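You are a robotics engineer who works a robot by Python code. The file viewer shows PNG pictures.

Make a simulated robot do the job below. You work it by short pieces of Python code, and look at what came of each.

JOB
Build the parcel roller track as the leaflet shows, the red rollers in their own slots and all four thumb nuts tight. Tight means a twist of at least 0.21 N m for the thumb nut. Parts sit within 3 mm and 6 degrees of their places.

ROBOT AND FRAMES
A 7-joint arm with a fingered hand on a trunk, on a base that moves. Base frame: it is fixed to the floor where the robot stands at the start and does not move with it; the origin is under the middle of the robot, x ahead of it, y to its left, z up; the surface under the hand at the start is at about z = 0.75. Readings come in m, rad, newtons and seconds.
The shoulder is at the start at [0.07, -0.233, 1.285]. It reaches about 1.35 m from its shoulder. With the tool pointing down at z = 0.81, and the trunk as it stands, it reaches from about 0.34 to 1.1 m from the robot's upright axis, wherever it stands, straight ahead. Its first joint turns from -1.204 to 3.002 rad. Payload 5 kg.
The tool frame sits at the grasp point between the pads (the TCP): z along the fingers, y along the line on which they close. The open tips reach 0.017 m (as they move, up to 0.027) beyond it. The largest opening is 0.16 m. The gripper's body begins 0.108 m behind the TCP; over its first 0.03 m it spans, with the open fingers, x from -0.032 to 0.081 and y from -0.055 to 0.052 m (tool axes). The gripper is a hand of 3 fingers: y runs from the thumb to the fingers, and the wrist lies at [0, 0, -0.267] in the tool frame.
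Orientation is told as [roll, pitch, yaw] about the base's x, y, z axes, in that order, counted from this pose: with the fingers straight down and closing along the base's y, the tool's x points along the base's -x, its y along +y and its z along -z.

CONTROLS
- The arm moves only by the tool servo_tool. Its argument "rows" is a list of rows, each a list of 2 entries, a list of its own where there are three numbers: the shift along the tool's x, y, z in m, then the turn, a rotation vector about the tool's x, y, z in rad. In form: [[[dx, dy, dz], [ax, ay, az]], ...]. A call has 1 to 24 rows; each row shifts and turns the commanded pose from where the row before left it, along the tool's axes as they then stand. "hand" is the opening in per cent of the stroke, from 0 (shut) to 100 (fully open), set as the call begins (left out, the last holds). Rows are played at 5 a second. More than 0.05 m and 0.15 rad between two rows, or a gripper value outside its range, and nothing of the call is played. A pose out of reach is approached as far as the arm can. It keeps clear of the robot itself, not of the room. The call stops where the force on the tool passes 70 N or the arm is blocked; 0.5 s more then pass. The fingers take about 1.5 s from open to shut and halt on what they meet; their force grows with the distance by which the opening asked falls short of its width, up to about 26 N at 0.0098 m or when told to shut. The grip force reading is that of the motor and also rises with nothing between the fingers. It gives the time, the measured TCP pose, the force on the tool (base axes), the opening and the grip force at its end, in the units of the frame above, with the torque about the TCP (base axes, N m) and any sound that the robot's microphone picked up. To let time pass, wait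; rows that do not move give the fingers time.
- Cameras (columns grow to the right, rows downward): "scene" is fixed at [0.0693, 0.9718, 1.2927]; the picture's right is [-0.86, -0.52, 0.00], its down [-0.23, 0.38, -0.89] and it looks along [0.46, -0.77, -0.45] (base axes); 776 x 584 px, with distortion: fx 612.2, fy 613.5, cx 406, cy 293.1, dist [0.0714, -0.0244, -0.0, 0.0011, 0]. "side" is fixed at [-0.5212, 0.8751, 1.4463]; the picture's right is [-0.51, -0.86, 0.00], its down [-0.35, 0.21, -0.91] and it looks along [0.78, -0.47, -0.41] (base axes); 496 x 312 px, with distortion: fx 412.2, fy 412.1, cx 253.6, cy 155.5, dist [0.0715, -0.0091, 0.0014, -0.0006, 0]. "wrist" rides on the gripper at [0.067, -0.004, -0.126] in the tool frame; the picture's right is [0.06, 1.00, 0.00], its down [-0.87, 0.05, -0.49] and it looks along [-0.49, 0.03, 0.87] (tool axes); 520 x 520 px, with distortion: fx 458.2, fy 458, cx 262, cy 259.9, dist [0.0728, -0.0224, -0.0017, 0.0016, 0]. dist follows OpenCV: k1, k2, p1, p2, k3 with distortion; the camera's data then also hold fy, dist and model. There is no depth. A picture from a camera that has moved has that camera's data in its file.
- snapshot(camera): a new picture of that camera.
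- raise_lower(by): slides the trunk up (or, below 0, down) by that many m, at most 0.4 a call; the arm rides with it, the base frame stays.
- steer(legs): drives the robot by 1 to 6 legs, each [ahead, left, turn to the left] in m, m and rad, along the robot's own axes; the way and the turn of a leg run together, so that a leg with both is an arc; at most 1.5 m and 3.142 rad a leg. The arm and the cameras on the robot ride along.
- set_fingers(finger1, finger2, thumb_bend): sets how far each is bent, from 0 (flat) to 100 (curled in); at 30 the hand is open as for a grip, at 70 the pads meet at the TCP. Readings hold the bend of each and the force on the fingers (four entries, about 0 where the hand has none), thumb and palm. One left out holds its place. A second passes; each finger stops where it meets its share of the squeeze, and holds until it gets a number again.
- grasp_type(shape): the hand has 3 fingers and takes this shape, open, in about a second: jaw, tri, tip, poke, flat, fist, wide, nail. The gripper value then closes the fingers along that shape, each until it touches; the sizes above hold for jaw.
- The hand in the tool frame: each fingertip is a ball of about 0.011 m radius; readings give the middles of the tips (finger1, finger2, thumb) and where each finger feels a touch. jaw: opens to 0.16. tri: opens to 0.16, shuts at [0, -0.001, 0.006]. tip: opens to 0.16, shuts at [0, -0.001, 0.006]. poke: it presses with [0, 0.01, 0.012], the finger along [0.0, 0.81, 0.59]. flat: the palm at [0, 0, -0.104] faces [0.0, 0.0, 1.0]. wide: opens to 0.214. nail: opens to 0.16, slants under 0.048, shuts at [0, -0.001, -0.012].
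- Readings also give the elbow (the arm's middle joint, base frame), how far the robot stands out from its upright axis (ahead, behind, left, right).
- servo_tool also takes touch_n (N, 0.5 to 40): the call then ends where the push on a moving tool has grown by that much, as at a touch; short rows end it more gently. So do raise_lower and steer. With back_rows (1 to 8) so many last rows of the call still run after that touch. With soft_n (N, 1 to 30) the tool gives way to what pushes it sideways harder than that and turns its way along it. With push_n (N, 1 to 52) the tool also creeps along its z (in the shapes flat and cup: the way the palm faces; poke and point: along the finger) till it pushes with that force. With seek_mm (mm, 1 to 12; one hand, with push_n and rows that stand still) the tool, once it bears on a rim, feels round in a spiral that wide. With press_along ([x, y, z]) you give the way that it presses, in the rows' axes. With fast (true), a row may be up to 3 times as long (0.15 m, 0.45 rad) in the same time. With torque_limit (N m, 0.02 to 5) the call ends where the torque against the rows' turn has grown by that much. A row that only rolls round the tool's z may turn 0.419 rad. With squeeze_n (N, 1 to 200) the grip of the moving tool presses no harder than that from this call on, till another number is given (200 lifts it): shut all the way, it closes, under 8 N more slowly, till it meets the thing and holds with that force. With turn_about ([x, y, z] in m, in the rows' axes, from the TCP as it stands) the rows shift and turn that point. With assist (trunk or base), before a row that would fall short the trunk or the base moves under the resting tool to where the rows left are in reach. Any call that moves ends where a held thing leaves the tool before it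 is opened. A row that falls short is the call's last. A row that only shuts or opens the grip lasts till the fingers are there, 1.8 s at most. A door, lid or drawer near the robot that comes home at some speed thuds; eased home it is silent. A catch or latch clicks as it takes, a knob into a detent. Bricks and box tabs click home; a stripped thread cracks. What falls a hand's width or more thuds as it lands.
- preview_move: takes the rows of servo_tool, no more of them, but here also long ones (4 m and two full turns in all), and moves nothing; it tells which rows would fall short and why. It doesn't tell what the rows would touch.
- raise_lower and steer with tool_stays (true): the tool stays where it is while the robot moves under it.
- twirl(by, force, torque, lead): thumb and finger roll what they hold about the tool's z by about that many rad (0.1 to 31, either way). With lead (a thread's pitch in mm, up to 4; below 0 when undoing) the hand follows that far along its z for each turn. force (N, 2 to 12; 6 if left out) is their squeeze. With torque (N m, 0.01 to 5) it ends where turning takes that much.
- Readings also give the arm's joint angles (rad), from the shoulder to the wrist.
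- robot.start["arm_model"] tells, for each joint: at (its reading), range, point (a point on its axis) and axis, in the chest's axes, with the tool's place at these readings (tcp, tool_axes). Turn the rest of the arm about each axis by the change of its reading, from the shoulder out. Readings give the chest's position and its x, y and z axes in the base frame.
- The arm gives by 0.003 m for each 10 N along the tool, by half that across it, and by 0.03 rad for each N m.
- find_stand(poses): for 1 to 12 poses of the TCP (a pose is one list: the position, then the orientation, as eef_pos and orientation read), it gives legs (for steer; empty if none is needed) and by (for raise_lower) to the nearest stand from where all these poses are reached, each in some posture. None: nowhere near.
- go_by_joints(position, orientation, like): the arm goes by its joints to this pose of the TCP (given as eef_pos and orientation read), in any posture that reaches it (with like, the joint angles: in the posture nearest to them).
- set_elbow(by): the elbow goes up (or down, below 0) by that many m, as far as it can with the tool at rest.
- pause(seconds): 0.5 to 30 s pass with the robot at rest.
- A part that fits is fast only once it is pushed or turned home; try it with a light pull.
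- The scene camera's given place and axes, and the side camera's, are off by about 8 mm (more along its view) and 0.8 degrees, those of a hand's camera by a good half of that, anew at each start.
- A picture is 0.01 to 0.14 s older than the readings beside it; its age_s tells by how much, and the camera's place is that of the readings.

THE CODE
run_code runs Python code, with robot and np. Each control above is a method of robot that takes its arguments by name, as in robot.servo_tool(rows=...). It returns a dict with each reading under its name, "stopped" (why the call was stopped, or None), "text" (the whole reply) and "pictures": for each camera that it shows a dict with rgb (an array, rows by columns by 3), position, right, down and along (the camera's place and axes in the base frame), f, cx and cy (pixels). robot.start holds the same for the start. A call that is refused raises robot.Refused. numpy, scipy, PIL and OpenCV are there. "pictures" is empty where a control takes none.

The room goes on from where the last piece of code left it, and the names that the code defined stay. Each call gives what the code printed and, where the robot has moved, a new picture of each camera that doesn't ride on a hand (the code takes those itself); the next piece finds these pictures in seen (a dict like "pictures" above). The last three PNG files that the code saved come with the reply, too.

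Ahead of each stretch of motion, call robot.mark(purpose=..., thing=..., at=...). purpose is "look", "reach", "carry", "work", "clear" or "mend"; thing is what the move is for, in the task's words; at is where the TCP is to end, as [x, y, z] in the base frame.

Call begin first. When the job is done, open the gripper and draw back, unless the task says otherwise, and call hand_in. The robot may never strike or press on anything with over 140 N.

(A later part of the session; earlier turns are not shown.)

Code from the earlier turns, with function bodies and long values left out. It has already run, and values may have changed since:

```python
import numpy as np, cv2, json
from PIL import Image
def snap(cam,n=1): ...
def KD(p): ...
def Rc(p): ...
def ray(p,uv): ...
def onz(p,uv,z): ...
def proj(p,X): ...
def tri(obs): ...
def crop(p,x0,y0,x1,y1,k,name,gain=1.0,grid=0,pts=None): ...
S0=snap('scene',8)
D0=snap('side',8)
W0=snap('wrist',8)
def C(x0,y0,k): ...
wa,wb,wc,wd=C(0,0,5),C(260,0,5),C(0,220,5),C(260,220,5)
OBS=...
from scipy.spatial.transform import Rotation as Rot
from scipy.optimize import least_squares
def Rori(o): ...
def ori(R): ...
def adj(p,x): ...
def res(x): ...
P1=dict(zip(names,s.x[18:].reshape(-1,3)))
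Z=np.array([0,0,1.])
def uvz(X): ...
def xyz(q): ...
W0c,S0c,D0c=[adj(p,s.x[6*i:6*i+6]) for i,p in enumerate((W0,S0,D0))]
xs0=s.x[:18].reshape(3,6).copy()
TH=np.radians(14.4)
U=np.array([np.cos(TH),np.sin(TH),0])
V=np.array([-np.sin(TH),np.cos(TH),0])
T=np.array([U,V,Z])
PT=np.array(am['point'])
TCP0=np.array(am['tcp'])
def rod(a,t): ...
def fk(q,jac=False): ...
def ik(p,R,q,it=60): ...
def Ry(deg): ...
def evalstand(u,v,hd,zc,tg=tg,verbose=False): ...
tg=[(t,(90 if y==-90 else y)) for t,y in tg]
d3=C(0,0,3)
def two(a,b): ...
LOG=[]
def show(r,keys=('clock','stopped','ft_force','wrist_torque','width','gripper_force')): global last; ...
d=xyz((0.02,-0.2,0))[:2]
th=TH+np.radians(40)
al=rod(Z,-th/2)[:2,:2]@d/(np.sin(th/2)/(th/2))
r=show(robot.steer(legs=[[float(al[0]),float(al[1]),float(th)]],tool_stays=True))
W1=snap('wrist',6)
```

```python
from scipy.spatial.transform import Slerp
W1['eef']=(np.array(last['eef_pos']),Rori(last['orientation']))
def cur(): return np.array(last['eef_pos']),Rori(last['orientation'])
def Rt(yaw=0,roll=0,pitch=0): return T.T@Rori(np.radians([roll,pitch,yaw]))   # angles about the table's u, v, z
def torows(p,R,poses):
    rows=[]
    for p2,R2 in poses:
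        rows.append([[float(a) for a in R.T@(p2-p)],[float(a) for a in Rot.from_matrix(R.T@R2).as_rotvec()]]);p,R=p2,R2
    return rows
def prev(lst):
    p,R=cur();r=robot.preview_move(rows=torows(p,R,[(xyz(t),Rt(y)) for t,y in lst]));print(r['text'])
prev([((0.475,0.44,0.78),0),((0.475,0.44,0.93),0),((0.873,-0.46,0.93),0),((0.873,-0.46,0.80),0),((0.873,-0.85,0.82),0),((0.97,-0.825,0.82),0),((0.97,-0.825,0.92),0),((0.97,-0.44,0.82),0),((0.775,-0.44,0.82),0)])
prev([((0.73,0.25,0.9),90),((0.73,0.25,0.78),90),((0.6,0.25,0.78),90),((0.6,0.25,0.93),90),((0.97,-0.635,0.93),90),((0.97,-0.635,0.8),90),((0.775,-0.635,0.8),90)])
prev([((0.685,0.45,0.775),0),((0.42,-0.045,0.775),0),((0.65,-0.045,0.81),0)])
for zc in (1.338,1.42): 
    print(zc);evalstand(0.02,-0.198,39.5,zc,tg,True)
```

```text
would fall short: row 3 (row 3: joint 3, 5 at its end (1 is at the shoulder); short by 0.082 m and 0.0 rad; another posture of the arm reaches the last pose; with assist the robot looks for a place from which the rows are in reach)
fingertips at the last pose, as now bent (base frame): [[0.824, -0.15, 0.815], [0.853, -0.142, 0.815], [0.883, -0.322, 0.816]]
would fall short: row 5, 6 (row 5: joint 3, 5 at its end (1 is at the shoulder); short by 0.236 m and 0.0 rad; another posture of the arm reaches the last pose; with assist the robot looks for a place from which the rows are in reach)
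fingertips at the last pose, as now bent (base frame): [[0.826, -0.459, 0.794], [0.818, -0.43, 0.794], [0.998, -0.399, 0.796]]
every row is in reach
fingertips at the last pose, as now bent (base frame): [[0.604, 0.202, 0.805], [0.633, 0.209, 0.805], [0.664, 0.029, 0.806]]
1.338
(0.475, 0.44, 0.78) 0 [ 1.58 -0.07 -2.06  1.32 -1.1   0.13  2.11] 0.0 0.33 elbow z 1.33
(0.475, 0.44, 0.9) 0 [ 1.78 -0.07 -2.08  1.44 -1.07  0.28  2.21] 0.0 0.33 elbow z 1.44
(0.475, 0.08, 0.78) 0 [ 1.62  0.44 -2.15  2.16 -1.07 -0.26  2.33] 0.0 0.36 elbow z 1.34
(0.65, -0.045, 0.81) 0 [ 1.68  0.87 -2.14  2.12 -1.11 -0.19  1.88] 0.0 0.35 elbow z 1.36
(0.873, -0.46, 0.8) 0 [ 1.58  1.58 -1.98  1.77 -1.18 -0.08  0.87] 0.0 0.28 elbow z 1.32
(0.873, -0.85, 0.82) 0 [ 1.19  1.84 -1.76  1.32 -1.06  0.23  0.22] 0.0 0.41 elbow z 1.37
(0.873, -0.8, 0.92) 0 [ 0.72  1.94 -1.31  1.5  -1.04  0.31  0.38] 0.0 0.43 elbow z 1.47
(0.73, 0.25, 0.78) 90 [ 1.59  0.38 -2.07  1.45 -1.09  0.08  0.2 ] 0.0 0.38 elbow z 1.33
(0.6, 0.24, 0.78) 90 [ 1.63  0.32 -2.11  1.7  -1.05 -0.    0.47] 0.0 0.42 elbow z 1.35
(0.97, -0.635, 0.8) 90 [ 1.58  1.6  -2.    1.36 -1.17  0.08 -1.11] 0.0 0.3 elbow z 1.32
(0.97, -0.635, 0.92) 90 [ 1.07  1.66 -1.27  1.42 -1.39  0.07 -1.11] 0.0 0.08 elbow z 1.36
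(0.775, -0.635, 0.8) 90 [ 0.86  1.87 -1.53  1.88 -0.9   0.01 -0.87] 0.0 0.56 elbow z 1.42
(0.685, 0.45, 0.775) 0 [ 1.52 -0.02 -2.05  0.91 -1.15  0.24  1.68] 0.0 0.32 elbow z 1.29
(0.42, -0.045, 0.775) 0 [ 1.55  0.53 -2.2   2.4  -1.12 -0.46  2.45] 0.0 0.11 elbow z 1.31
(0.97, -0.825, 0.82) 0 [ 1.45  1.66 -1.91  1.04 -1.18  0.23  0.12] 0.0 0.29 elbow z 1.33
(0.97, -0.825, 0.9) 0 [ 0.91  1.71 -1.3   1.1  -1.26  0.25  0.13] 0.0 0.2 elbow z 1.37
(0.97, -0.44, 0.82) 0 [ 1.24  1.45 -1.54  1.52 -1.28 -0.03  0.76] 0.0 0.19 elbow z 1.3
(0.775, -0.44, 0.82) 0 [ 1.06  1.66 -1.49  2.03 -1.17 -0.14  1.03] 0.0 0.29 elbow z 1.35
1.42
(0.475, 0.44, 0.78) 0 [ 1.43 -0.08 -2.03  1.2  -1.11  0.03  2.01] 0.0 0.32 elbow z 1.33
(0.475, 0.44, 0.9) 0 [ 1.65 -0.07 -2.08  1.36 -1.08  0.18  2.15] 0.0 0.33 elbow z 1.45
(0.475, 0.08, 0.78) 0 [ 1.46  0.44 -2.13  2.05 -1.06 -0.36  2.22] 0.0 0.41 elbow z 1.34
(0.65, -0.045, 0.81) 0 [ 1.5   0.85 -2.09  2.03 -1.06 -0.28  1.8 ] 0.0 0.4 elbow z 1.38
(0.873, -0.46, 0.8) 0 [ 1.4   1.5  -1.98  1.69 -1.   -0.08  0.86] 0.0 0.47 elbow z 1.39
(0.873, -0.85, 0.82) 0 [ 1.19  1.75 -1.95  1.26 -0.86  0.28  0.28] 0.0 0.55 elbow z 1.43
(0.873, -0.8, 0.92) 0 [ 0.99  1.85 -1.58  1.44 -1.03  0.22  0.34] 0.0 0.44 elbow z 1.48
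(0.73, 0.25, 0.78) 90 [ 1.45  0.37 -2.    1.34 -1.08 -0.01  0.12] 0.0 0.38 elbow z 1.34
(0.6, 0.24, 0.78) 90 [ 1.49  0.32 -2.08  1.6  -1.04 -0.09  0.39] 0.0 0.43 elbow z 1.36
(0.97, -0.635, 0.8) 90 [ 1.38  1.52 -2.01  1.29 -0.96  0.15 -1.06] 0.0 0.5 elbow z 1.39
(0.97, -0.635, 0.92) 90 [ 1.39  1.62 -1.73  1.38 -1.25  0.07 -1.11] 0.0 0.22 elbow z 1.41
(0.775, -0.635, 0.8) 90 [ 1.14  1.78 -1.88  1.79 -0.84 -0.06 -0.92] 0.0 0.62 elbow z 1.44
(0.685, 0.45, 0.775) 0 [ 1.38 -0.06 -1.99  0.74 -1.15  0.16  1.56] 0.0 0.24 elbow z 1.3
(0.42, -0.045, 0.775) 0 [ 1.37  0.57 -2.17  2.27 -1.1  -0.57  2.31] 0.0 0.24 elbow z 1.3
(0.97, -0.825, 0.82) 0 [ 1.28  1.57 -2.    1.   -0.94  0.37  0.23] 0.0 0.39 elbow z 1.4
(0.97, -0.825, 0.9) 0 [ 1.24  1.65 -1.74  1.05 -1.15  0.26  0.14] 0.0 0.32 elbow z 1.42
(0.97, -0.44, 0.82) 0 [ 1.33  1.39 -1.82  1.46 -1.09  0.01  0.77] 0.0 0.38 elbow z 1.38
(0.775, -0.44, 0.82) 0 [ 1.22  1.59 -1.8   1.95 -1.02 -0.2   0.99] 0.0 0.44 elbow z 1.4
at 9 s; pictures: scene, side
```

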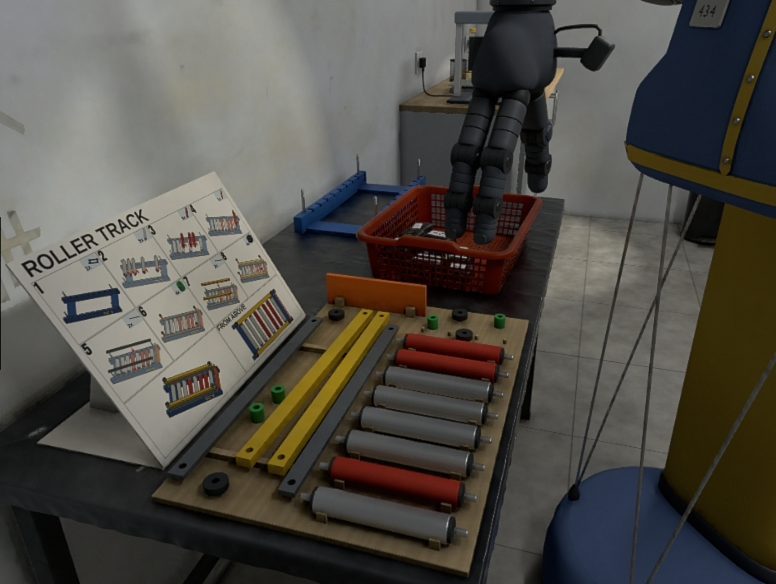

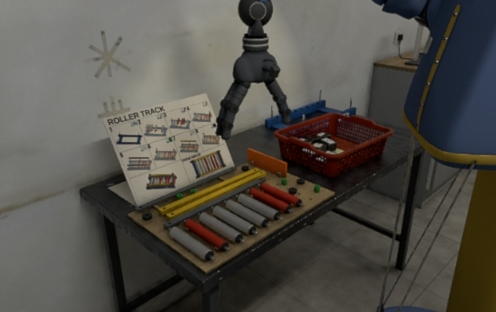

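```python
def prevs(lst,dz):
    p,R=cur();r=robot.preview_move(rows=torows(p,R,[(xyz(t)-dz*Z,Rt(y)) for t,y in lst]));print(dz,r['text'].split('\n')[0])
for dz in (0.06,0.09,0.12,0.15):
    prevs([((0.475,0.44,0.78),0),((0.475,0.44,0.92),0),((0.65,0.0,0.92),0),((0.873,-0.46,0.92),0),((0.873,-0.46,0.80),0),((0.873,-0.85,0.82),0),((0.97,-0.825,0.82),0),((0.97,-0.825,0.92),0),((0.97,-0.44,0.92),0),((0.775,-0.44,0.82),0)],dz)
    prevs([((0.73,0.25,0.9),90),((0.73,0.25,0.78),90),((0.6,0.25,0.78),90),((0.6,0.25,0.92),90),((0.97,-0.635,0.92),90),((0.97,-0.635,0.8),90),((0.775,-0.635,0.8),90)],dz)
    prevs([((0.685,0.45,0.775),0),((0.42,-0.045,0.775),0),((0.65,-0.045,0.81),0)],dz)
```

```text
0.06 every row is in reach
0.06 every row is in reach
0.06 every row is in reach
0.09 every row is in reach
0.09 every row is in reach
0.09 every row is in reach
0.12 every row is in reach
0.12 every row is in reach
0.12 every row is in reach
0.15 every row is in reach
0.15 every row is in reach
0.15 every row is in reach
at 9 s; pictures: scene, side
```

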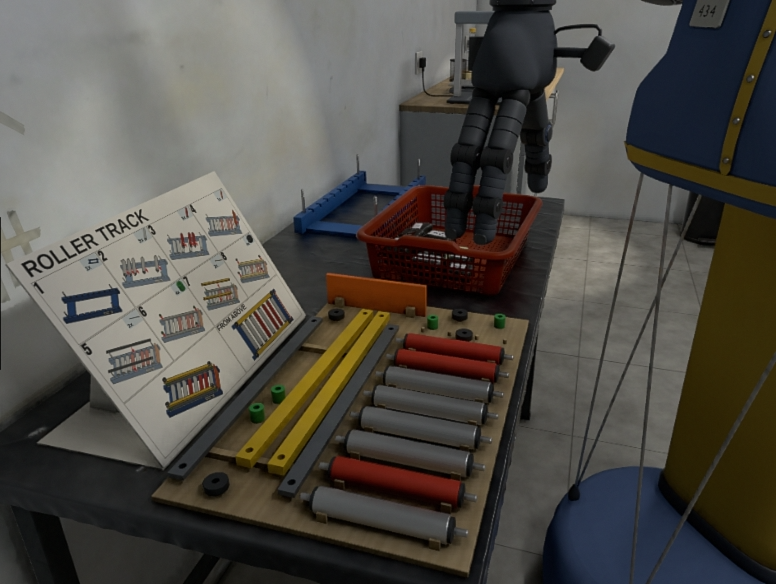

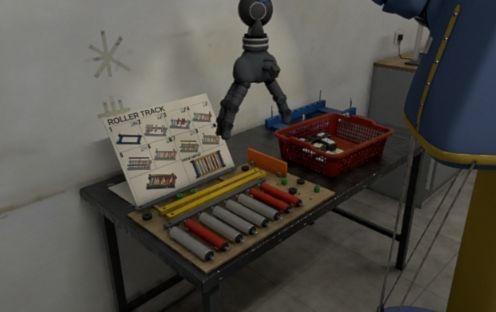

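```python
def plan(p,R,wps,Rend=None,vmax=0.046,acc=0.016,blend=0.05,rot=(0.0,1.0),wmax=0.13,vend=None):
    """smooth path through waypoints (base frame), returns poses"""
    pts=[np.array(p,float)]+[np.array(w,float) for w in wps];dense=[pts[0]]
    for i in range(1,len(pts)):
        if i<len(pts)-1:
            a,b,c=pts[i-1],pts[i],pts[i+1];la,lc=np.linalg.norm(b-a),np.linalg.norm(c-b)
            bl=blend[i-1] if hasattr(blend,'__len__') else blend
            ra=min(bl,la*(0.5 if i>1 else 0.9));rc=min(bl,lc*(0.5 if i<len(pts)-2 else 0.9))
            s=b+(a-b)/max(la,1e-9)*ra;e=b+(c-b)/max(lc,1e-9)*rc
            dense+=list(np.linspace(dense[-1],s,20)[1:])
            dense+=[(1-t)**2*s+2*t*(1-t)*b+t*t*e for t in np.linspace(0,1,20)[1:]]
        else: dense+=list(np.linspace(dense[-1],pts[i],20)[1:])
    dense=np.array(dense);S=np.r_[0,np.cumsum(np.linalg.norm(np.diff(dense,axis=0),axis=1))];L=S[-1]
    Rend=R if Rend is None else Rend
    w=Rot.from_matrix(R.T@Rend).as_rotvec();ang=np.linalg.norm(w)
    for n in range(1,200):
        k=np.arange(n);st=np.minimum(np.minimum(acc*(k+0.7),(acc*(n-k-0.45))),vmax)
        if st.sum()<L: continue
        f=np.cumsum(st)/st.sum()
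        g=np.clip((f-rot[0])/(rot[1]-rot[0]),0,1)
        if np.max(np.diff(np.r_[0,g]))*ang<=wmax: break
    return [(np.array([np.interp(fi*L,S,dense[:,j]) for j in range(3)]),R@Rot.from_rotvec(w*gi).as_matrix()) for fi,gi in zip(f,g)]
CMD=None
def go(wps,Rend=None,hand=None,still=0,frm=None,quiet=False,kw={},**pk):
    """waypoints in table coordinates"""
    global CMD
    p,R=cur() if frm is None else frm
    poses=plan(p,R,[xyz(w) for w in wps],Rend,**pk);rows=torows(p,R,poses)+[[[0,0,0],[0,0,0]]]*still
    a=dict(kw)
    if hand is not None:a['hand']=hand
    while rows:
        n=len(rows) if len(rows)<=24 else min(24,len(rows)-3)
        r=robot.servo_tool(rows=rows[:n],**a);rows=rows[n:];a.pop('hand',None)
        ex=[l for l in r['text'].split('\n') if l.split(':')[0] not in r or l.startswith('stopped')]
        if rows and not r['stopped'] and not any('reach' in l for l in ex): continue
        break
    show(r);CMD=poses[-1]
    print('  rows',len(poses),'err mm',np.round(1000*uvz(np.array(r['eef_pos'])-poses[-1][0]),1),'deg',np.round(np.degrees(T@Rot.from_matrix(Rori(r['orientation'])@poses[-1][1].T).as_rotvec()),2),'q',r['joint angles'],ex if ex else '')
    return r
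WS={'W0':W0,'W1':W1}
def wsnap(name,n=5):
    p=snap('wrist',n);p['eef']=cur();WS[name]=p;return p
fars=[wb(853,1222),wb(609+0,1266),wd(371,205),wd(139,245),wc(1210,282),wc(987,320),wc(766,355),wc(548,393)]
for i in range(8):
    n=uvz(P1[f'r{i+1}n']);f=uvz(onz(W0c,fars[i],0.7795));print(i+1,n,f,(n+f)/2,np.linalg.norm(f-n))
robot.mark(purpose='reach',thing='grey roller',at=list(xyz((0.475,0.444,0.79))))
r=show(robot.raise_lower(by=0.11,tool_stays=True));print(r['chest position'],r['joint angles'])
r=go([(0.455,0.43,0.93)],Rt(0),hand=25)
W2=wsnap('W2');crop(W2,0,0,520,520,2,'a.png');print(r['fingertips'])
```

```text
1 [0.3815 0.4441 0.7797] [0.5737 0.4432 0.7795] [0.4776 0.4436 0.7796] 0.1922447249456183
2 [0.3815 0.3923 0.7795] [0.5746 0.3916 0.7795] [0.4781 0.3919 0.7795] 0.1931086145067075
3 [0.3811 0.3405 0.7797] [0.5745 0.3397 0.7795] [0.4778 0.3401 0.7796] 0.19339353828051842
4 [0.3814 0.2888 0.7799] [0.5749 0.2878 0.7795] [0.4782 0.2883 0.7797] 0.1935189369524474
5 [0.3813 0.2367 0.7802] [0.5747 0.2354 0.7795] [0.478  0.2361 0.7798] 0.193437214624456
6 [0.3815 0.1847 0.78  ] [0.575  0.1834 0.7795] [0.4782 0.184  0.7797] 0.19344862438798446
7 [0.3812 0.1332 0.7806] [0.5745 0.1314 0.7795] [0.4779 0.1323 0.7801] 0.19335187529754883
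8 [0.3818 0.0805 0.7798] [0.575  0.0793 0.7795] [0.4784 0.0799 0.7796] 0.19318752122302063
uvz [0.3828 0.2934 1.0968] rpy(table) [  0.06   0.23 -14.69] clock=11.5 stopped=None ft_force=[0.3, 0.8, -0.6] wrist_torque=[-0.01, -0.01, 0.02] width=0.16 gripper_force=0.0
[0.0731, -0.1824, 1.445] [1.794, 0.124, -1.792, 1.939, -1.309, 0.133, 2.752]
uvz [0.4544 0.4301 0.9326] rpy(table) [ 0.29 -0.06 -0.08] clock=14.3 stopped=None ft_force=[0.0, -0.4, 0.8] wrist_torque=[0.01, 0.01, 0.01] width=0.0395 gripper_force=0.0
  rows 8 err mm [-0.6  0.1  2.6] deg [ 0.29 -0.06 -0.08] q [1.644, -0.054, -2.025, 1.438, -1.122, 0.124, 2.196] 
[[0.0149, 0.0297, 0.0061], [-0.0146, 0.0303, 0.0056], [-0.0001, -0.0318, 0.0049]]
at 14 s; pictures: scene, side, a.png
```

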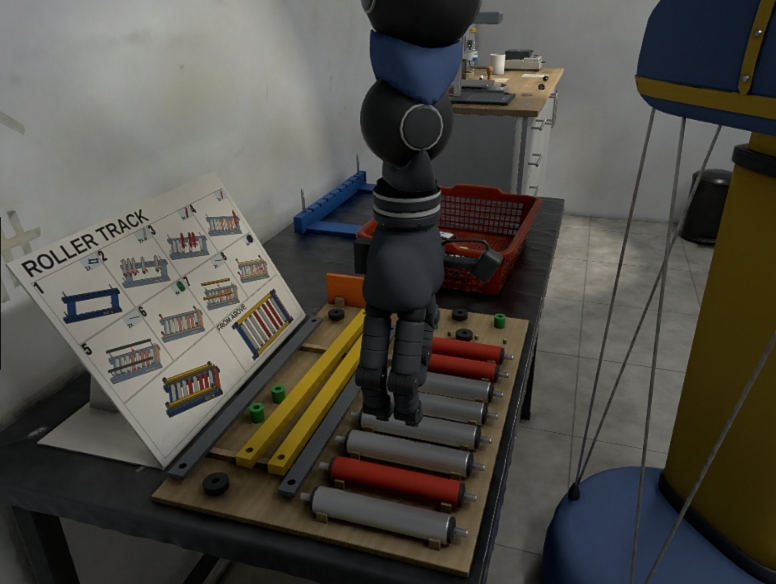

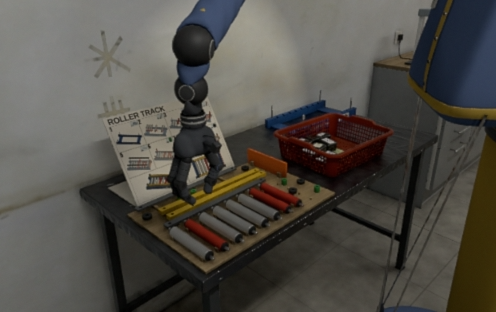

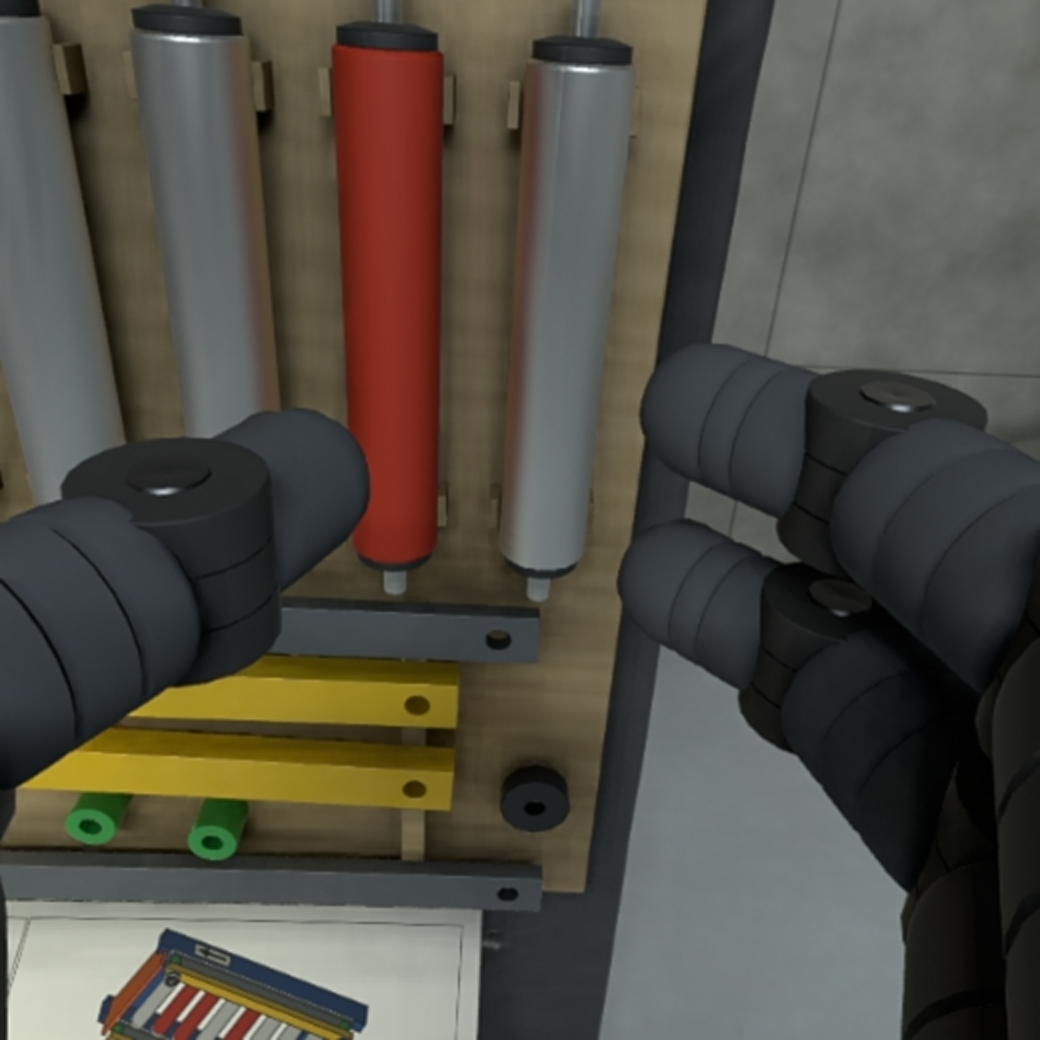

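```python
W2['tips']=np.array(last['fingertips'])
for k,p in WS.items():
    e,R=p['eef'];print(k,R.T@(np.array(p['position'])-e),(Rc(p)@R).ravel())
def draw(p,curves,x0,y0,x1,y1,k,name,gain=1.2,grid=20,col=(255,0,255)):
    c=crop(p,x0,y0,x1,y1,k,name,gain,grid).copy()
    for cu in curves:
        cu=np.array(cu).reshape(-1,2);q=((cu-[x0,y0]+.5)*k-.5)
        if len(q)==1: cv2.drawMarker(c,tuple(int(a) for a in q[0].round()),col,cv2.MARKER_CROSS,9,1)
        else: cv2.polylines(c,[(q*16).round().astype(np.int32)],False,col,1,cv2.LINE_AA,4)
    Image.fromarray(c).save(name)
def ballsil(p,X,r,n=60):
    d=X-np.array(p['position']);L=np.linalg.norm(d);d/=L
    a=np.cross(d,p['down']);a/=np.linalg.norm(a);b=np.cross(d,a);t=np.linspace(0,2*np.pi,n)[:,None]
    return X-d*r*r/L+(a*np.cos(t)+b*np.sin(t))*r*np.sqrt(1-(r/L)**2)
def circ(X,r,n=40):
    t=np.linspace(0,2*np.pi,n)[:,None];return np.array(X)+r*(U*np.cos(t)+V*np.sin(t))
p=adj(W2,xs0[0]);e,R=W2['eef']
draw(p,[proj(p,ballsil(p,e+R@t,0.011)) for t in W2['tips']]+[proj(p,circ(P1[k],0.004)) for k in P1 if k[0]!='r' or k[1]=='a'],20,150,420,470,3,'a.png')
```

```text
W0 [ 0.0688 -0.0034 -0.1264] [ 0.0622  0.9981  0.0007 -0.8679  0.0544 -0.4937 -0.4927  0.0302  0.8696]
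W1 [ 0.0673 -0.0049 -0.1264] [ 0.0619  0.9981 -0.0003 -0.8692  0.0537 -0.4916 -0.4907  0.0307  0.8708]
W2 [ 0.067  -0.0033 -0.1265] [ 0.0615  0.9982 -0.0009 -0.8697  0.0531 -0.4906 -0.4896  0.031   0.8714]
at 14 s; pictures: a.png
```

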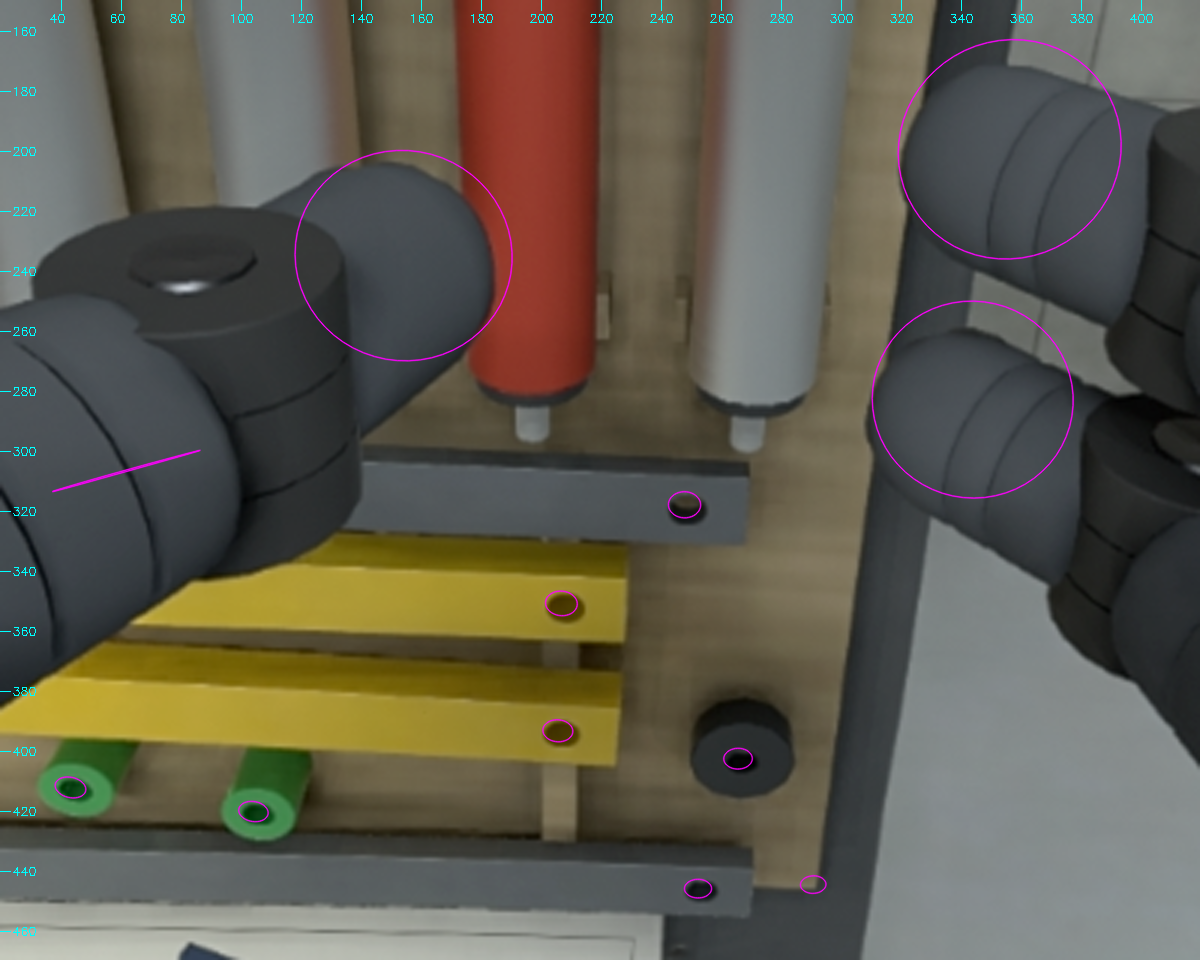

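```python
from scipy.ndimage import map_coordinates,gaussian_filter
def prep(p):
    if 'fl' not in p: p['fl']=np.stack([gaussian_filter(np.sqrt(p['rgb'][...,c].astype(float))*16,0.5) for c in range(3)],-1)
    return p['fl']
def edges(im,uv,nr,srch,pol=0):
    s=np.arange(-srch-0.5,srch+0.51,0.25)
    Pp=uv[:,None,:]+nr[:,None,:]*s[None,:,None]
    val=np.stack([map_coordinates(im[...,c],[Pp[...,1],Pp[...,0]],order=1,mode='nearest') for c in range(3)],-1)
    d=val[:,4:]-val[:,:-4];ss=s[2:-2];g=np.linalg.norm(d,axis=2)
    if pol: g=g*(np.sign(d.sum(2))==pol)
    gw=g*np.exp(-0.5*(ss/(srch*1.0))**2);j=gw.argmax(1);off=[]
    for i,jj in enumerate(j):
        a,b=max(0,jj-4),min(len(ss),jj+5);w=np.clip(g[i,a:b]-0.5*g[i,jj],0,None)+1e-9;off.append((w*ss[a:b]).sum()/w.sum())
    ok=(uv[:,0]>1)&(uv[:,1]>1)&(uv[:,0]<im.shape[1]-2)&(uv[:,1]<im.shape[0]-2)
    return np.array(off),g[np.arange(len(j)),j]*ok
def normals(uv):
    t=np.gradient(uv,axis=0);t/=np.linalg.norm(t,axis=1,keepdims=True)+1e-12;return np.c_[t[:,1],-t[:,0]]
def fitm(views,model,x0,srch=(4,2.5,1.5),gmin=6,prior=None,xs=0.001):
    """model(x,p)-> list of 3D polylines; fits their projections to image edges"""
    x=np.array(x0,float);views=views if isinstance(views,list) else [views]
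    for s in srch:
        tg_=[]
        for p in views:
            im=prep(p);cs=[proj(p,c) for c in model(x,p)];uv=np.concatenate(cs);nr=np.concatenate([normals(c) for c in cs])
            off,g=edges(im,uv,nr,s);tg_.append((uv+nr*off[:,None],nr,(g>gmin)*np.minimum(1,g/(3*gmin))))
        def f(x):
            r=[((proj(p,np.concatenate(model(x,p)))-t)*nr).sum(1)*w for p,(t,nr,w) in zip(views,tg_)]
            if prior is not None:r.append((x-np.array(x0))/np.array(prior)*0.5)
            return np.concatenate(r)
        so=least_squares(f,x,loss='cauchy',f_scale=0.4,x_scale=xs);x=so.x
    rr=np.abs(so.fun);return x,float(np.median(rr[rr>0])) if (rr>0).any() else 9,float(np.mean(np.concatenate([t[2] for t in tg_])>0))
def hole(p,X,r=0.0045,srch=(3,2,1.5)):
    x,e,fr=fitm(p,lambda x,p:[circ([x[0],x[1],X[2]],x[2])],[X[0],X[1],r],srch,prior=[.01,.01,.001])
    return proj(p,[x[0],x[1],X[2]]),x[2],e
for p in (W0,W1,W2,S0,D0):prep(p)
FE={}   # FE[view][point]=(uv,sigma)
holes=['stripA_R','stripA_L','stripB_R','stripB_L','railA_R','railA_L','railB_R','railB_L','nut1','nut2','nut3','sp1','sp2','sp3']
for vn,p,lst in (('W0',adj(W0,xs0[0]),holes),('W1',adj(W1,xs0[0]),holes),('W2',adj(W2,xs0[0]),['stripA_L','stripB_L','railA_L','railB_L','nut1','sp1','sp2']),('S',S0c,holes+['nut4','sp4'])):
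    FE[vn]={}
    for k in lst:
        uv,rr,e=hole(p,P1[k],srch=(2.5,1.5,1.2) if vn!='S' else (1.5,1.2));FE[vn][k]=(uv,0.25 if vn!='S' else 0.35);print(vn,k,uv.round(1),(uv-proj(p,P1[k])).round(1),round(rr*1000,2),round(e,2))
# fingertips
p=adj(W2,xs0[0]);e,R=W2['eef'];cv=[];TIPOBS=[]
for t,(u0,v0),(a0,a1) in zip(W2['tips'],((353,204),(341,291),(152,237)),((130,275),(125,275),(-95,55))):
    def m(x,p,a0=a0,a1=a1):
        d=ray(p,x[:2])[0];X=np.array(p['position'])+d*np.linalg.norm(e+R@t-p['position']);s=ballsil(p,X,x[2]/1000,180)
        q=proj(p,s)-x0c;an=np.degrees(np.arctan2(q[:,1],q[:,0]));return [s[idx]]
    x0c=np.array([u0,v0]);d=ray(p,x0c)[0];s_=ballsil(p,np.array(p['position'])+d*0.15,0.01,180);q=proj(p,s_)-x0c
    an=(np.degrees(np.arctan2(q[:,1],q[:,0]))-a0)%360;idx=[i for i in np.argsort(an) if an[i]<a1-a0 and i<179][::2]
    x,er,fr=fitm(p,m,[u0,v0,10.3],(4,2.5,1.5),gmin=3,xs=1);cv.append(proj(p,m(x,p)[0]));print(x,er,fr,proj(p,e+R@t));TIPOBS.append((t,x[:2]))
draw(p,cv,100,150,420,340,4,'a.png')
```

```text
W0 stripA_R [ 90.4 315.6] [0.2 0.3] 4.14 0.06
W0 stripA_L [418.9 262.1] [-0.2  0.1] 4.41 0.06
W0 stripB_R [136.7 398.7] [0.4 0.2] 4.02 0.06
W0 stripB_L [431.  356.8] [0.  0.1] 4.33 0.06
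W0 railA_R [ 73.1 340.5] [0.1 0.1] 4.39 0.04
W0 railA_L [394.2 290.3] [0.1 0. ] 4.54 0.09
W0 railB_R [ 82.4 360.5] [0.2 0.1] 4.48 0.07
W0 railB_L [395.4 321.3] [ 0. -0.] 4.53 0.06
W0 nut1 [437.2 322.1] [ 0.2 -0. ] 3.73 0.05
W0 nut2 [ 97.1 389.7] [0.2 0.3] 3.53 0.05
W0 nut3 [ 22.4 224.6] [-0.2  0.3] 3.79 0.08
W0 sp1 [326.6 354.3] [0.3 0. ] 3.91 0.07
W0 sp2 [286.9 355. ] [-0. -0.] 3.81 0.06
W0 sp3 [ 20.5 281.6] [-0.   0.1] 4.05 0.05
W1 stripA_R [ 90.7 314.9] [-1.4 -0.8] 4.18 0.12
W1 stripA_L [419.9 259.5] [-1.8 -0.8] 4.41 0.06
W1 stripB_R [137.6 398.4] [-1.  -0.9] 4.05 0.13
W1 stripB_L [432.4 354.4] [-1.6 -1.1] 4.24 0.03
W1 railA_R [ 73.5 340.1] [-1.4 -1. ] 4.46 0.08
W1 railA_L [395.2 287.9] [-1.5 -0.9] 4.55 0.06
W1 railB_R [ 83.  360.2] [-1.2 -0.9] 4.45 0.05
W1 railB_L [396.7 319. ] [-1.5 -1.1] 4.5 0.08
W1 nut1 [438.5 319.7] [-1.4 -1. ] 3.7 0.08
W1 nut2 [ 97.9 389.6] [-1.1 -0.8] 3.45 0.08
W1 nut3 [ 22.1 223.7] [-2.  -0.9] 3.77 0.06
W1 sp1 [327.7 352.5] [-1.3 -1.2] 4.08 0.05
W1 sp2 [288.2 353.6] [-1.3 -1. ] 4.02 0.12
W1 sp3 [ 20.6 281.2] [-1.6 -0.9] 4.09 0.04
W2 stripA_L [248.7 319.5] [1.1 1.7] 4.58 0.08
W2 stripB_L [253.4 446.7] [1.3 1. ] 4.31 0.07
W2 railA_L [208.2 352.3] [1.5 1.6] 4.66 0.07
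W2 railB_L [206.8 394.3] [1.4 1.2] 4.57 0.06
W2 nut1 [266.9 403.7] [1.4 1.3] 3.93 0.15
W2 sp1 [105.8 421.1] [1.8 1.1] 4.05 0.09
W2 sp2 [ 44.8 413.1] [1.8 1.1] 4.11 0.11
S stripA_R [390.6 328.3] [-0.   0.1] 3.87 0.07
S stripA_L [290.9 481.8] [-0. -0.] 4.14 0.07
S stripB_R [313.5 320.2] [-0.1  0.1] 4.05 0.13
S stripB_L [182.1 465.5] [-0.1  0.2] 4.05 0.05
S railA_R [381.  315.4] [0.1 0.1] 4.49 0.07
S railA_L [280.8 456.6] [0.  0.1] 4.41 0.06
S railB_R [364.6 312.7] [0.2 0.1] 4.26 0.14
S railB_L [248.9 449.6] [0.1 0.1] 4.41 0.08
S nut1 [215.1 480.3] [-0.   0.2] 3.87 0.1
S nut2 [335.9 311.5] [ 0.1 -0.1] 4.03 0.1
S nut3 [464.  332.2] [-0.  -0.1] 3.55 0.11
S sp1 [256.  406.7] [ 0.3 -0. ] 3.74 0.05
S sp2 [277.6 388. ] [ 0.1 -0. ] 3.76 0.07
S sp3 [432.5 316.9] [ 0.2 -0.2] 3.86 0.06
S nut4 [459.6 311.9] [ 0.1 -0.1] 3.77 0.05
S sp4 [499.5 315.9] [ 0.2 -0. ] 3.63 0.06
[353.6344 205.7462  10.3685] 0.15101467055184298 1.0 [355.3494 199.7439]
[340.4719 290.8078  10.7448] 0.24561538360363344 1.0 [343.2183 282.5715]
[145.9128 241.4371  11.9454] 0.20865557846708993 1.0 [154.7806 234.9044]
at 14 s; pictures: a.png
```

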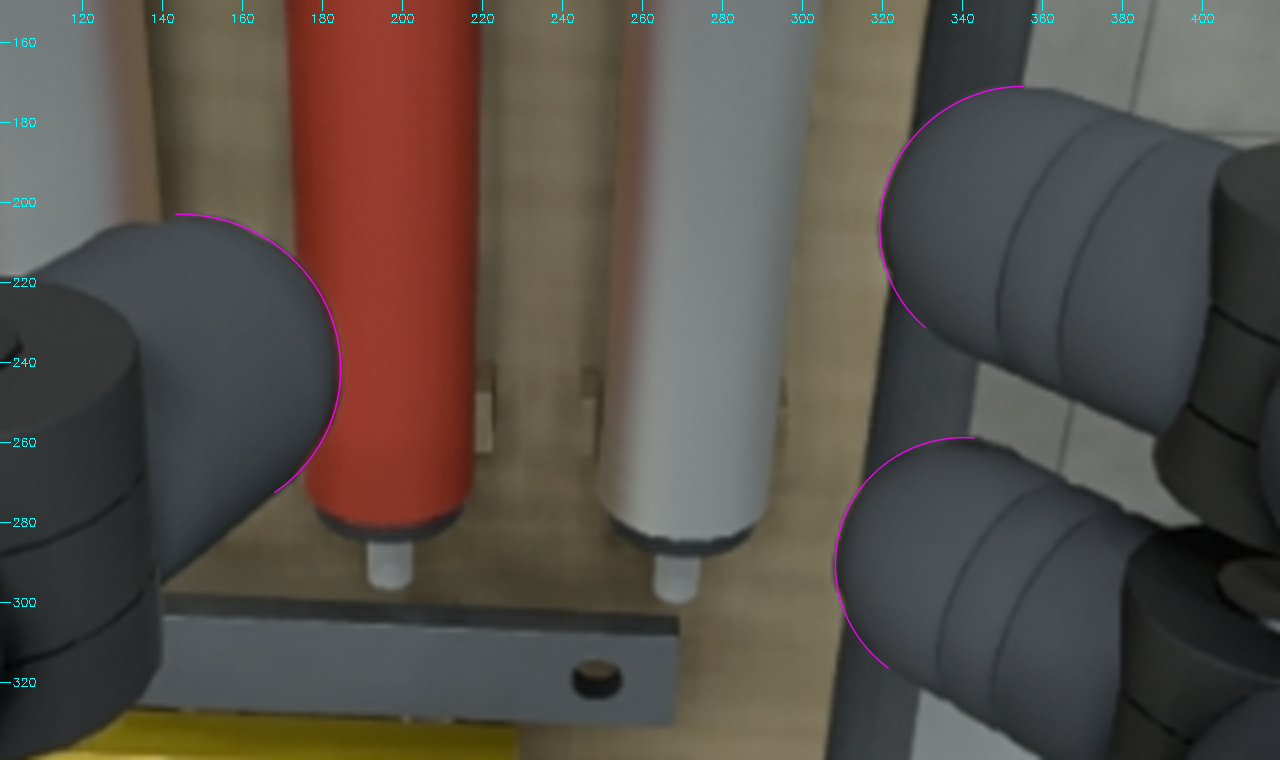

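```python
MP0=np.array([0.067,-0.004,-0.1264]);MR0=Rot.from_matrix(np.mean([Rc(p)@p['eef'][1] for p in WS.values()],0)).as_matrix()  # rows: right, down, along in tool axes
def toolfromcam(p):
    Rm=Rot.from_matrix(Rc(p)).as_matrix();R=Rm.T@MR0;return np.array(p['position'])-R@MP0,R
def camfrom(p,e,R,m):
    q=dict(p);M=Rot.from_rotvec(m[3:]).as_matrix()@MR0
    q['position']=e+R@(MP0+m[:3]);q['right'],q['down'],q['along']=M@R.T;return q
FE['D']={k:(np.array(o[2]),0.5 if not(k[0]=='r' and k[2]=='n') and not k.startswith('stud') and not k.startswith('stop') else 1.2) for k,o in OBS.items()}
for k,o in OBS.items():
    if k not in FE['S']: FE['S'][k]=(np.array(o[1]),0.6 if k.startswith('tray') else 1.2)
    if k not in FE['W0'] and o[0] is not None: FE['W0'][k]=(np.array(o[0]),0.6 if k.startswith('tray') else 1.5)
PTS={k:v.copy() for k,v in P1.items()};MNT=np.zeros(6);FIX={'S':xs0[1].copy(),'D':xs0[2].copy()};DP={}
LEVEL=[('trayNL','trayFL','trayNR'),('stripA_R','stripA_L','stripB_R','stripB_L'),('railA_R','railA_L','railB_R','railB_L'),('nut1','nut2','nut3','nut4'),('sp1','sp2','sp3','sp4'),('r1n','r8n'),('studFL','studFR','studNL','studNR')]
EXTRA=[]
def BA(se=(0.0005,0.0015),sc=(0.0005,0.0015),tips=True,verbose=True,keep=True):
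    global MNT
    nm=list(PTS);wv=[v for v in FE if v in WS];ix={k:i for i,k in enumerate(nm)};n0=18+6*len(wv)
    def unpack(x):
        cams={'S':adj(S0,x[6:12]),'D':adj(D0,x[12:18])};ps={}
        for i,v in enumerate(wv):
            d=x[18+6*i:24+6*i];e,R=WS[v]['eef'];ps[v]=(e+d[:3],Rot.from_rotvec(d[3:]).as_matrix()@R);cams[v]=camfrom(WS[v],*ps[v],x[:6])
        return cams,ps,x[n0:].reshape(-1,3)
    tc={v:toolfromcam(WS[v]) for v in wv}
    def f(x,det=False):
        cams,ps,X=unpack(x);r=[]
        for v,fe in FE.items():
            ks=[k for k in fe if k in ix]
            if not ks: continue
            rr=(proj(cams[v],X[[ix[k] for k in ks]]).reshape(-1,2)-np.array([fe[k][0] for k in ks]))
            if det: print(v,'rms px',np.sqrt((rr**2).mean()).round(2),'worst',ks[np.abs(rr).max(1).argmax()],np.abs(rr).max().round(2))
            r.append((rr/np.array([fe[k][1] for k in ks])[:,None]).ravel())
        r.append(x[:18]/np.array([.003]*3+[.005]*3+([.005,.005,.009]+[.009]*3)*2))
        for i,v in enumerate(wv):
            d=x[18+6*i:24+6*i];r.append(d/np.repeat(se,3))
            d2=np.r_[ps[v][0]-tc[v][0],Rot.from_matrix(ps[v][1]@tc[v][1].T).as_rotvec()];r.append(d2/np.repeat(sc,3))
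            if det: print(v,'true-eef',np.round(1000*np.r_[T@d[:3],T@d[3:]],1),'true-cam',np.round(1000*np.r_[T@d2[:3],T@d2[3:]],1))
        for g in LEVEL:
            g=[k for k in g if k in ix];z=X[[ix[k] for k in g],2];r.append((z-z.mean())/0.0002)
        for fn in EXTRA: r.append(np.atleast_1d(fn({k:X[i] for k,i in ix.items()})))
        if tips:
            c=camfrom(W0,np.zeros(3),np.eye(3),x[:6])
            for t,uv in TIPOBS:
                rr=proj(c,t)-uv;r.append(rr/2.0)
                if det:print('tip',rr.round(1),end=' ')
        return np.concatenate(r)
    x0=np.r_[MNT,FIX['S'],FIX['D'],np.concatenate([DP.get(v,np.zeros(6)) for v in wv]),np.array([PTS[k] for k in nm]).ravel()]
    so=least_squares(f,x0,x_scale=0.001,loss='soft_l1',f_scale=2.0,max_nfev=25);x=so.x
    if verbose:f(x,True)
    sd_=np.sqrt(np.diag(np.linalg.pinv(so.jac.T@so.jac)))
    print('\ncost',round(so.cost,1),'mount',np.round(x[:6]*1000,2),'+-',np.round(sd_[:6]*1000,2))
    if keep:
        MNT=x[:6].copy();FIX['S']=x[6:12].copy();FIX['D']=x[12:18].copy()
        for i,v in enumerate(wv):DP[v]=x[18+6*i:24+6*i].copy()
        cams,ps,X=unpack(x);CAM.update(cams);PTS.update(zip(nm,X.copy()))
CAM={}
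BA(se=(0.0002,0.001),sc=(0.01,0.02),keep=False)
BA(se=(0.01,0.02),sc=(0.0002,0.001),keep=False)
BA()
for k in PTS: print(k,uvz(PTS[k]))
```

```text
W0 rms px 0.2 worst trayFL 0.61
W1 rms px 0.07 worst nut3 0.14
W2 rms px 0.04 worst sp1 0.07
S rms px 0.13 worst studNL 0.34
D rms px 0.32 worst trayNL 0.9
W0 true-eef [-0.2  0.   0.1 -0.3  0.6  0. ] true-cam [ 1.1 -0.8 -0.   0.9  2.4 -0.3]
W1 true-eef [ 0.3 -0.  -0.1  0.7 -1.2  0.2] true-cam [ 0.8  0.8 -0.1  0.5 -1.6  0.2]
W2 true-eef [-0.  -0.  -0.  -0.3  0.4 -0.3] true-cam [ 0.2 -0.8 -0.  -0.9 -1.2  0.1]
tip [-1.   0.3] tip [-0.1 -0.9] tip [1.1 0.5] 
cost 18.1 mount [-0.53  2.79  5.41 -0.78 -4.42 -3.23] +- [0.79 0.46 1.35 2.3  2.04 2.58]
W0 rms px 0.21 worst trayFL 0.62
W1 rms px 0.04 worst railA_L 0.1
W2 rms px 0.04 worst nut1 0.08
S rms px 0.13 worst r6n 0.35
D rms px 0.32 worst trayNL 0.89
W0 true-eef [-1.4  0.8  0.  -1.7 -0.7 -0.5] true-cam [-0.1 -0.1 -0.1 -0.5  1.1 -0.9]
W1 true-eef [-0.4 -0.6  0.1  1.7 -1.4  0.9] true-cam [ 0.1  0.1  0.1  1.6 -1.8  0.9]
W2 true-eef [-0.3  0.7 -0.   0.1  1.9 -0.5] true-cam [-0.1 -0.  -0.  -0.5  0.3 -0.1]
tip [-1.   0.3] tip [-0.1 -0.9] tip [1.1 0.5] 
cost 19.8 mount [-0.53  2.72  5.34 -1.07 -4.84 -3.59] +- [0.79 0.47 1.36 2.32 2.1  2.6 ]
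W0 rms px 0.2 worst trayFL 0.61
W1 rms px 0.03 worst sp1 0.07
W2 rms px 0.04 worst nut1 0.07
S rms px 0.13 worst r6n 0.35
D rms px 0.32 worst trayNL 0.88
W0 true-eef [-0.9  0.4  0.1 -0.9 -0.3 -0.1] true-cam [ 0.4 -0.5 -0.   0.3  1.5 -0.5]
W1 true-eef [ 0.1 -0.2  0.1  1.  -0.9  0.4] true-cam [ 0.6  0.6  0.   0.8 -1.2  0.4]
W2 true-eef [-0.3  0.3 -0.1 -0.1  1.2 -0.4] true-cam [-0.  -0.5 -0.  -0.7 -0.4 -0. ]
tip [-1.   0.3] tip [-0.  -0.9] tip [1.1 0.5] 
cost 21.0 mount [-0.56  2.81  5.39 -1.03 -4.25 -3.24] +- [0.79 0.48 1.36 2.41 2.24 2.68]
stripA_R [0.5946 0.0531 0.776 ]
stripA_L [0.5956 0.434  0.776 ]
stripB_R [0.7338 0.0635 0.776 ]
stripB_L [0.7352 0.4445 0.776 ]
railA_R [0.6215 0.0236 0.7821]
railA_L [0.6235 0.4043 0.7821]
railB_R [0.653  0.0228 0.7821]
railB_L [0.6674 0.4034 0.7821]
nut1 [0.6847 0.4534 0.7734]
nut2 [0.7105 0.0173 0.7734]
nut3 [0.4714 0.0264 0.7734]
nut4 [ 0.494  -0.0436  0.7734]
sp1 [0.7054 0.3184 0.7783]
sp2 [0.6973 0.2701 0.7783]
sp3 [ 0.5343 -0.0029  0.7783]
sp4 [ 0.4211 -0.04    0.7783]
trayNL [0.374  0.4818 0.7576]
trayFL [0.7544 0.4816 0.7576]
trayNR [ 0.3732 -0.0794  0.7576]
stopFar [ 0.7517 -0.041   0.8187]
stopNear [ 0.5574 -0.0431  0.8197]
r1n [0.3828 0.4474 0.7752]
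r2n [0.3827 0.3955 0.7749]
r3n [0.3823 0.3436 0.7751]
r4n [0.3826 0.2918 0.7754]
r5n [0.3824 0.2398 0.7757]
r6n [0.3826 0.1878 0.7756]
r7n [0.3822 0.1364 0.7763]
r8n [0.3828 0.0836 0.7752]
studFL [ 0.9783 -0.4234  0.8551]
studFR [ 0.9748 -0.8045  0.8551]
studNL [ 0.7853 -0.4215  0.8551]
studNR [ 0.7792 -0.7958  0.8551]
studFLb [ 0.9797 -0.4271  0.7942]
studFRb [ 0.9769 -0.8094  0.7935]
studNRb [ 0.7842 -0.808   0.7924]
at 14 s; pictures: none, as the robot has not moved
```

```python
def cylsil(p,c,a,r,s0,s1,n=25):
    """two outline lines of a cylinder (centre c, axis a)"""
    d=c-np.array(p['position']);d=d-a*(d@a);L=np.linalg.norm(d);d/=L;b=np.cross(a,d);s=np.linspace(s0,s1,n)[:,None]
    return [c+a*s-d*r*r/L+sg*b*r*np.sqrt(1-(r/L)**2) for sg in(1,-1)]
def endarc(c,a,s,r,a0=-70,a1=70,n=15):
    b=np.cross(Z,a);b/=np.linalg.norm(b);z=np.cross(a,b);t=np.radians(np.linspace(a0,a1,n))[:,None]
    return c+a*s+r*(z*np.cos(t)+b*np.sin(t))
def axdir(yaw,pitch=0): return (U*np.cos(yaw)+V*np.sin(yaw))*np.cos(pitch)+Z*np.sin(pitch)
def rollm(x,p):
    c=xyz(x[:3]);a=axdir(x[3]*10)
    return cylsil(p,c,a,x[4],-0.05,0.05)+[endarc(c,a,-x[5],x[4],-50,50),endarc(c,a,x[5],x[4],-50,50)]
cv=[]
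for i,v in ((1,0.4474),(2,0.3955)):
    x,e,fr=fitm([CAM['W0'],CAM['W2'],CAM['S']],rollm,[0.479,v,0.775,0,0.0145,0.076],(3,2,1.5),gmin=4);print(i,x,e,fr)
    p=CAM['W2'];cv+=[proj(p,c) for c in rollm(x,p)]
    c=xyz(x[:3]);a=axdir(x[3]*10)
    cv+=[proj(p,endarc(c,a,s,r_,-180,180,40)) for s,r_ in ((0.080,0.0135),(-0.080,0.0135),(0.096,0.004))]
draw(p,cv,150,0,340,320,4,'a.png')
```

```text
1 [0.4792 0.4477 0.773  0.     0.015  0.077 ] 0.0944473550988921 1.0
2 [ 0.479   0.3955  0.7734 -0.0001  0.0148  0.077 ] 0.1811272004013881 0.9875
at 14 s; pictures: a.png
```

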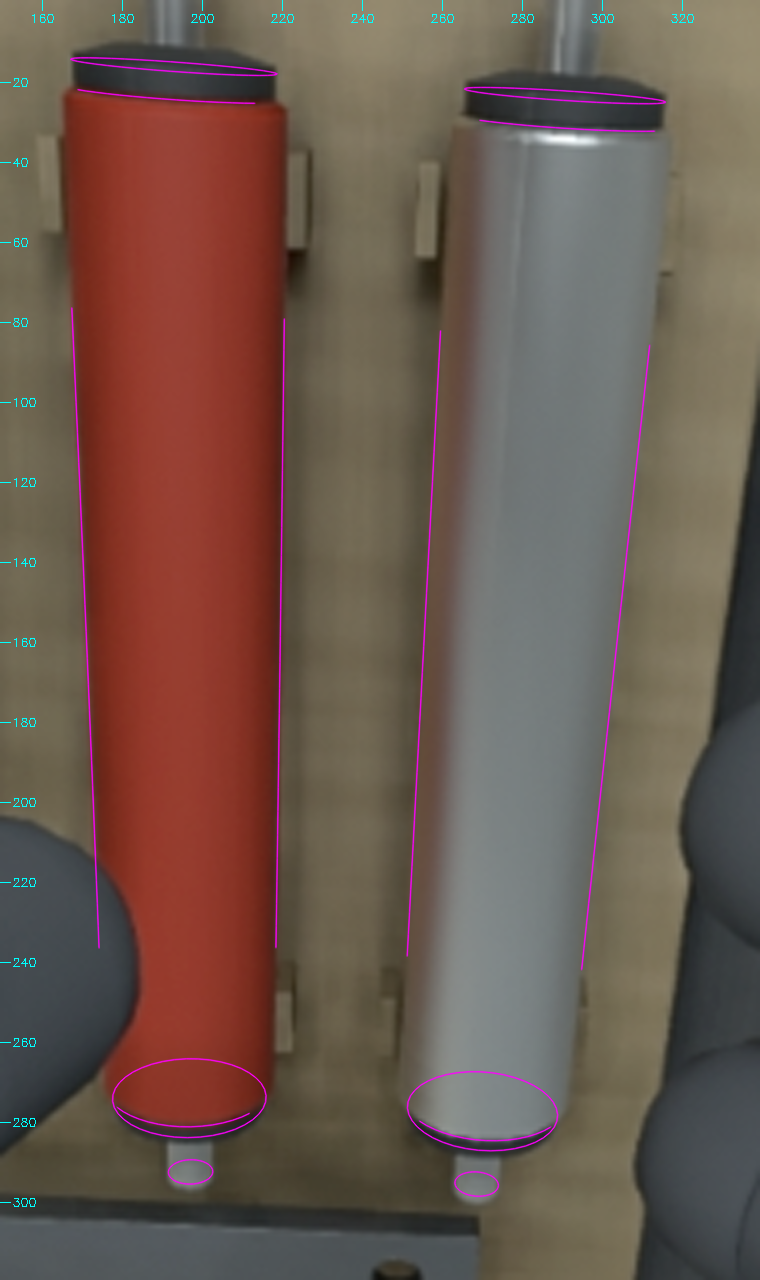

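```python
r=go([(0.479,0.448,0.86),(0.479,0.448,0.812)],Rt(0),hand=19,acc=0.012)
print(r['fingertips'])
def view(name,n=4):
    p=wsnap(name,n);e,R=p['eef'];e2,R2=toolfromcam(p)
    e=(e+e2)/2;R=Rot.from_matrix([R,R2]).mean().as_matrix();p['tool']=(e,R)
    prep(p);CAM[name]=camfrom(p,e,R,MNT);print(name,'tool',uvz(e),np.degrees(ori(T@R)).round(2),'cam-eef',np.round(1000*uvz(e2-p['eef'][0]),1));return CAM[name]
p=view('W3')
x=np.array([0.4792,0.4477,0.773,0,0.015,0.077])
draw(p,[proj(p,c) for c in rollm(x,p)]+[proj(p,circ(PTS[k],0.0045)) for k in ('stripA_L','railA_L','railB_L','nut1','stripB_L')],0,0,520,520,2,'a.png')
```

```text
uvz [0.48   0.4469 0.8113] rpy(table) [-0.11  0.17 -0.13] clock=16.2 stopped=None ft_force=[0.1, 0.2, -0.4] wrist_torque=[-0.05, -0.03, -0.01] width=0.0307 gripper_force=0.0
  rows 7 err mm [ 1.  -1.1 -0.7] deg [-0.11  0.17 -0.13] q [1.497, -0.112, -2.126, 1.218, -1.03, 0.11, 2.072] 
[[0.0144, 0.0254, 0.0057], [-0.0146, 0.0254, 0.0053], [0.0001, -0.0267, 0.0053]]
W3 tool [0.4794 0.4471 0.8114] [-0.11  0.2  -0.1 ] cam-eef [-1.2  0.4  0.2]
at 16 s; pictures: scene, side, a.png
```

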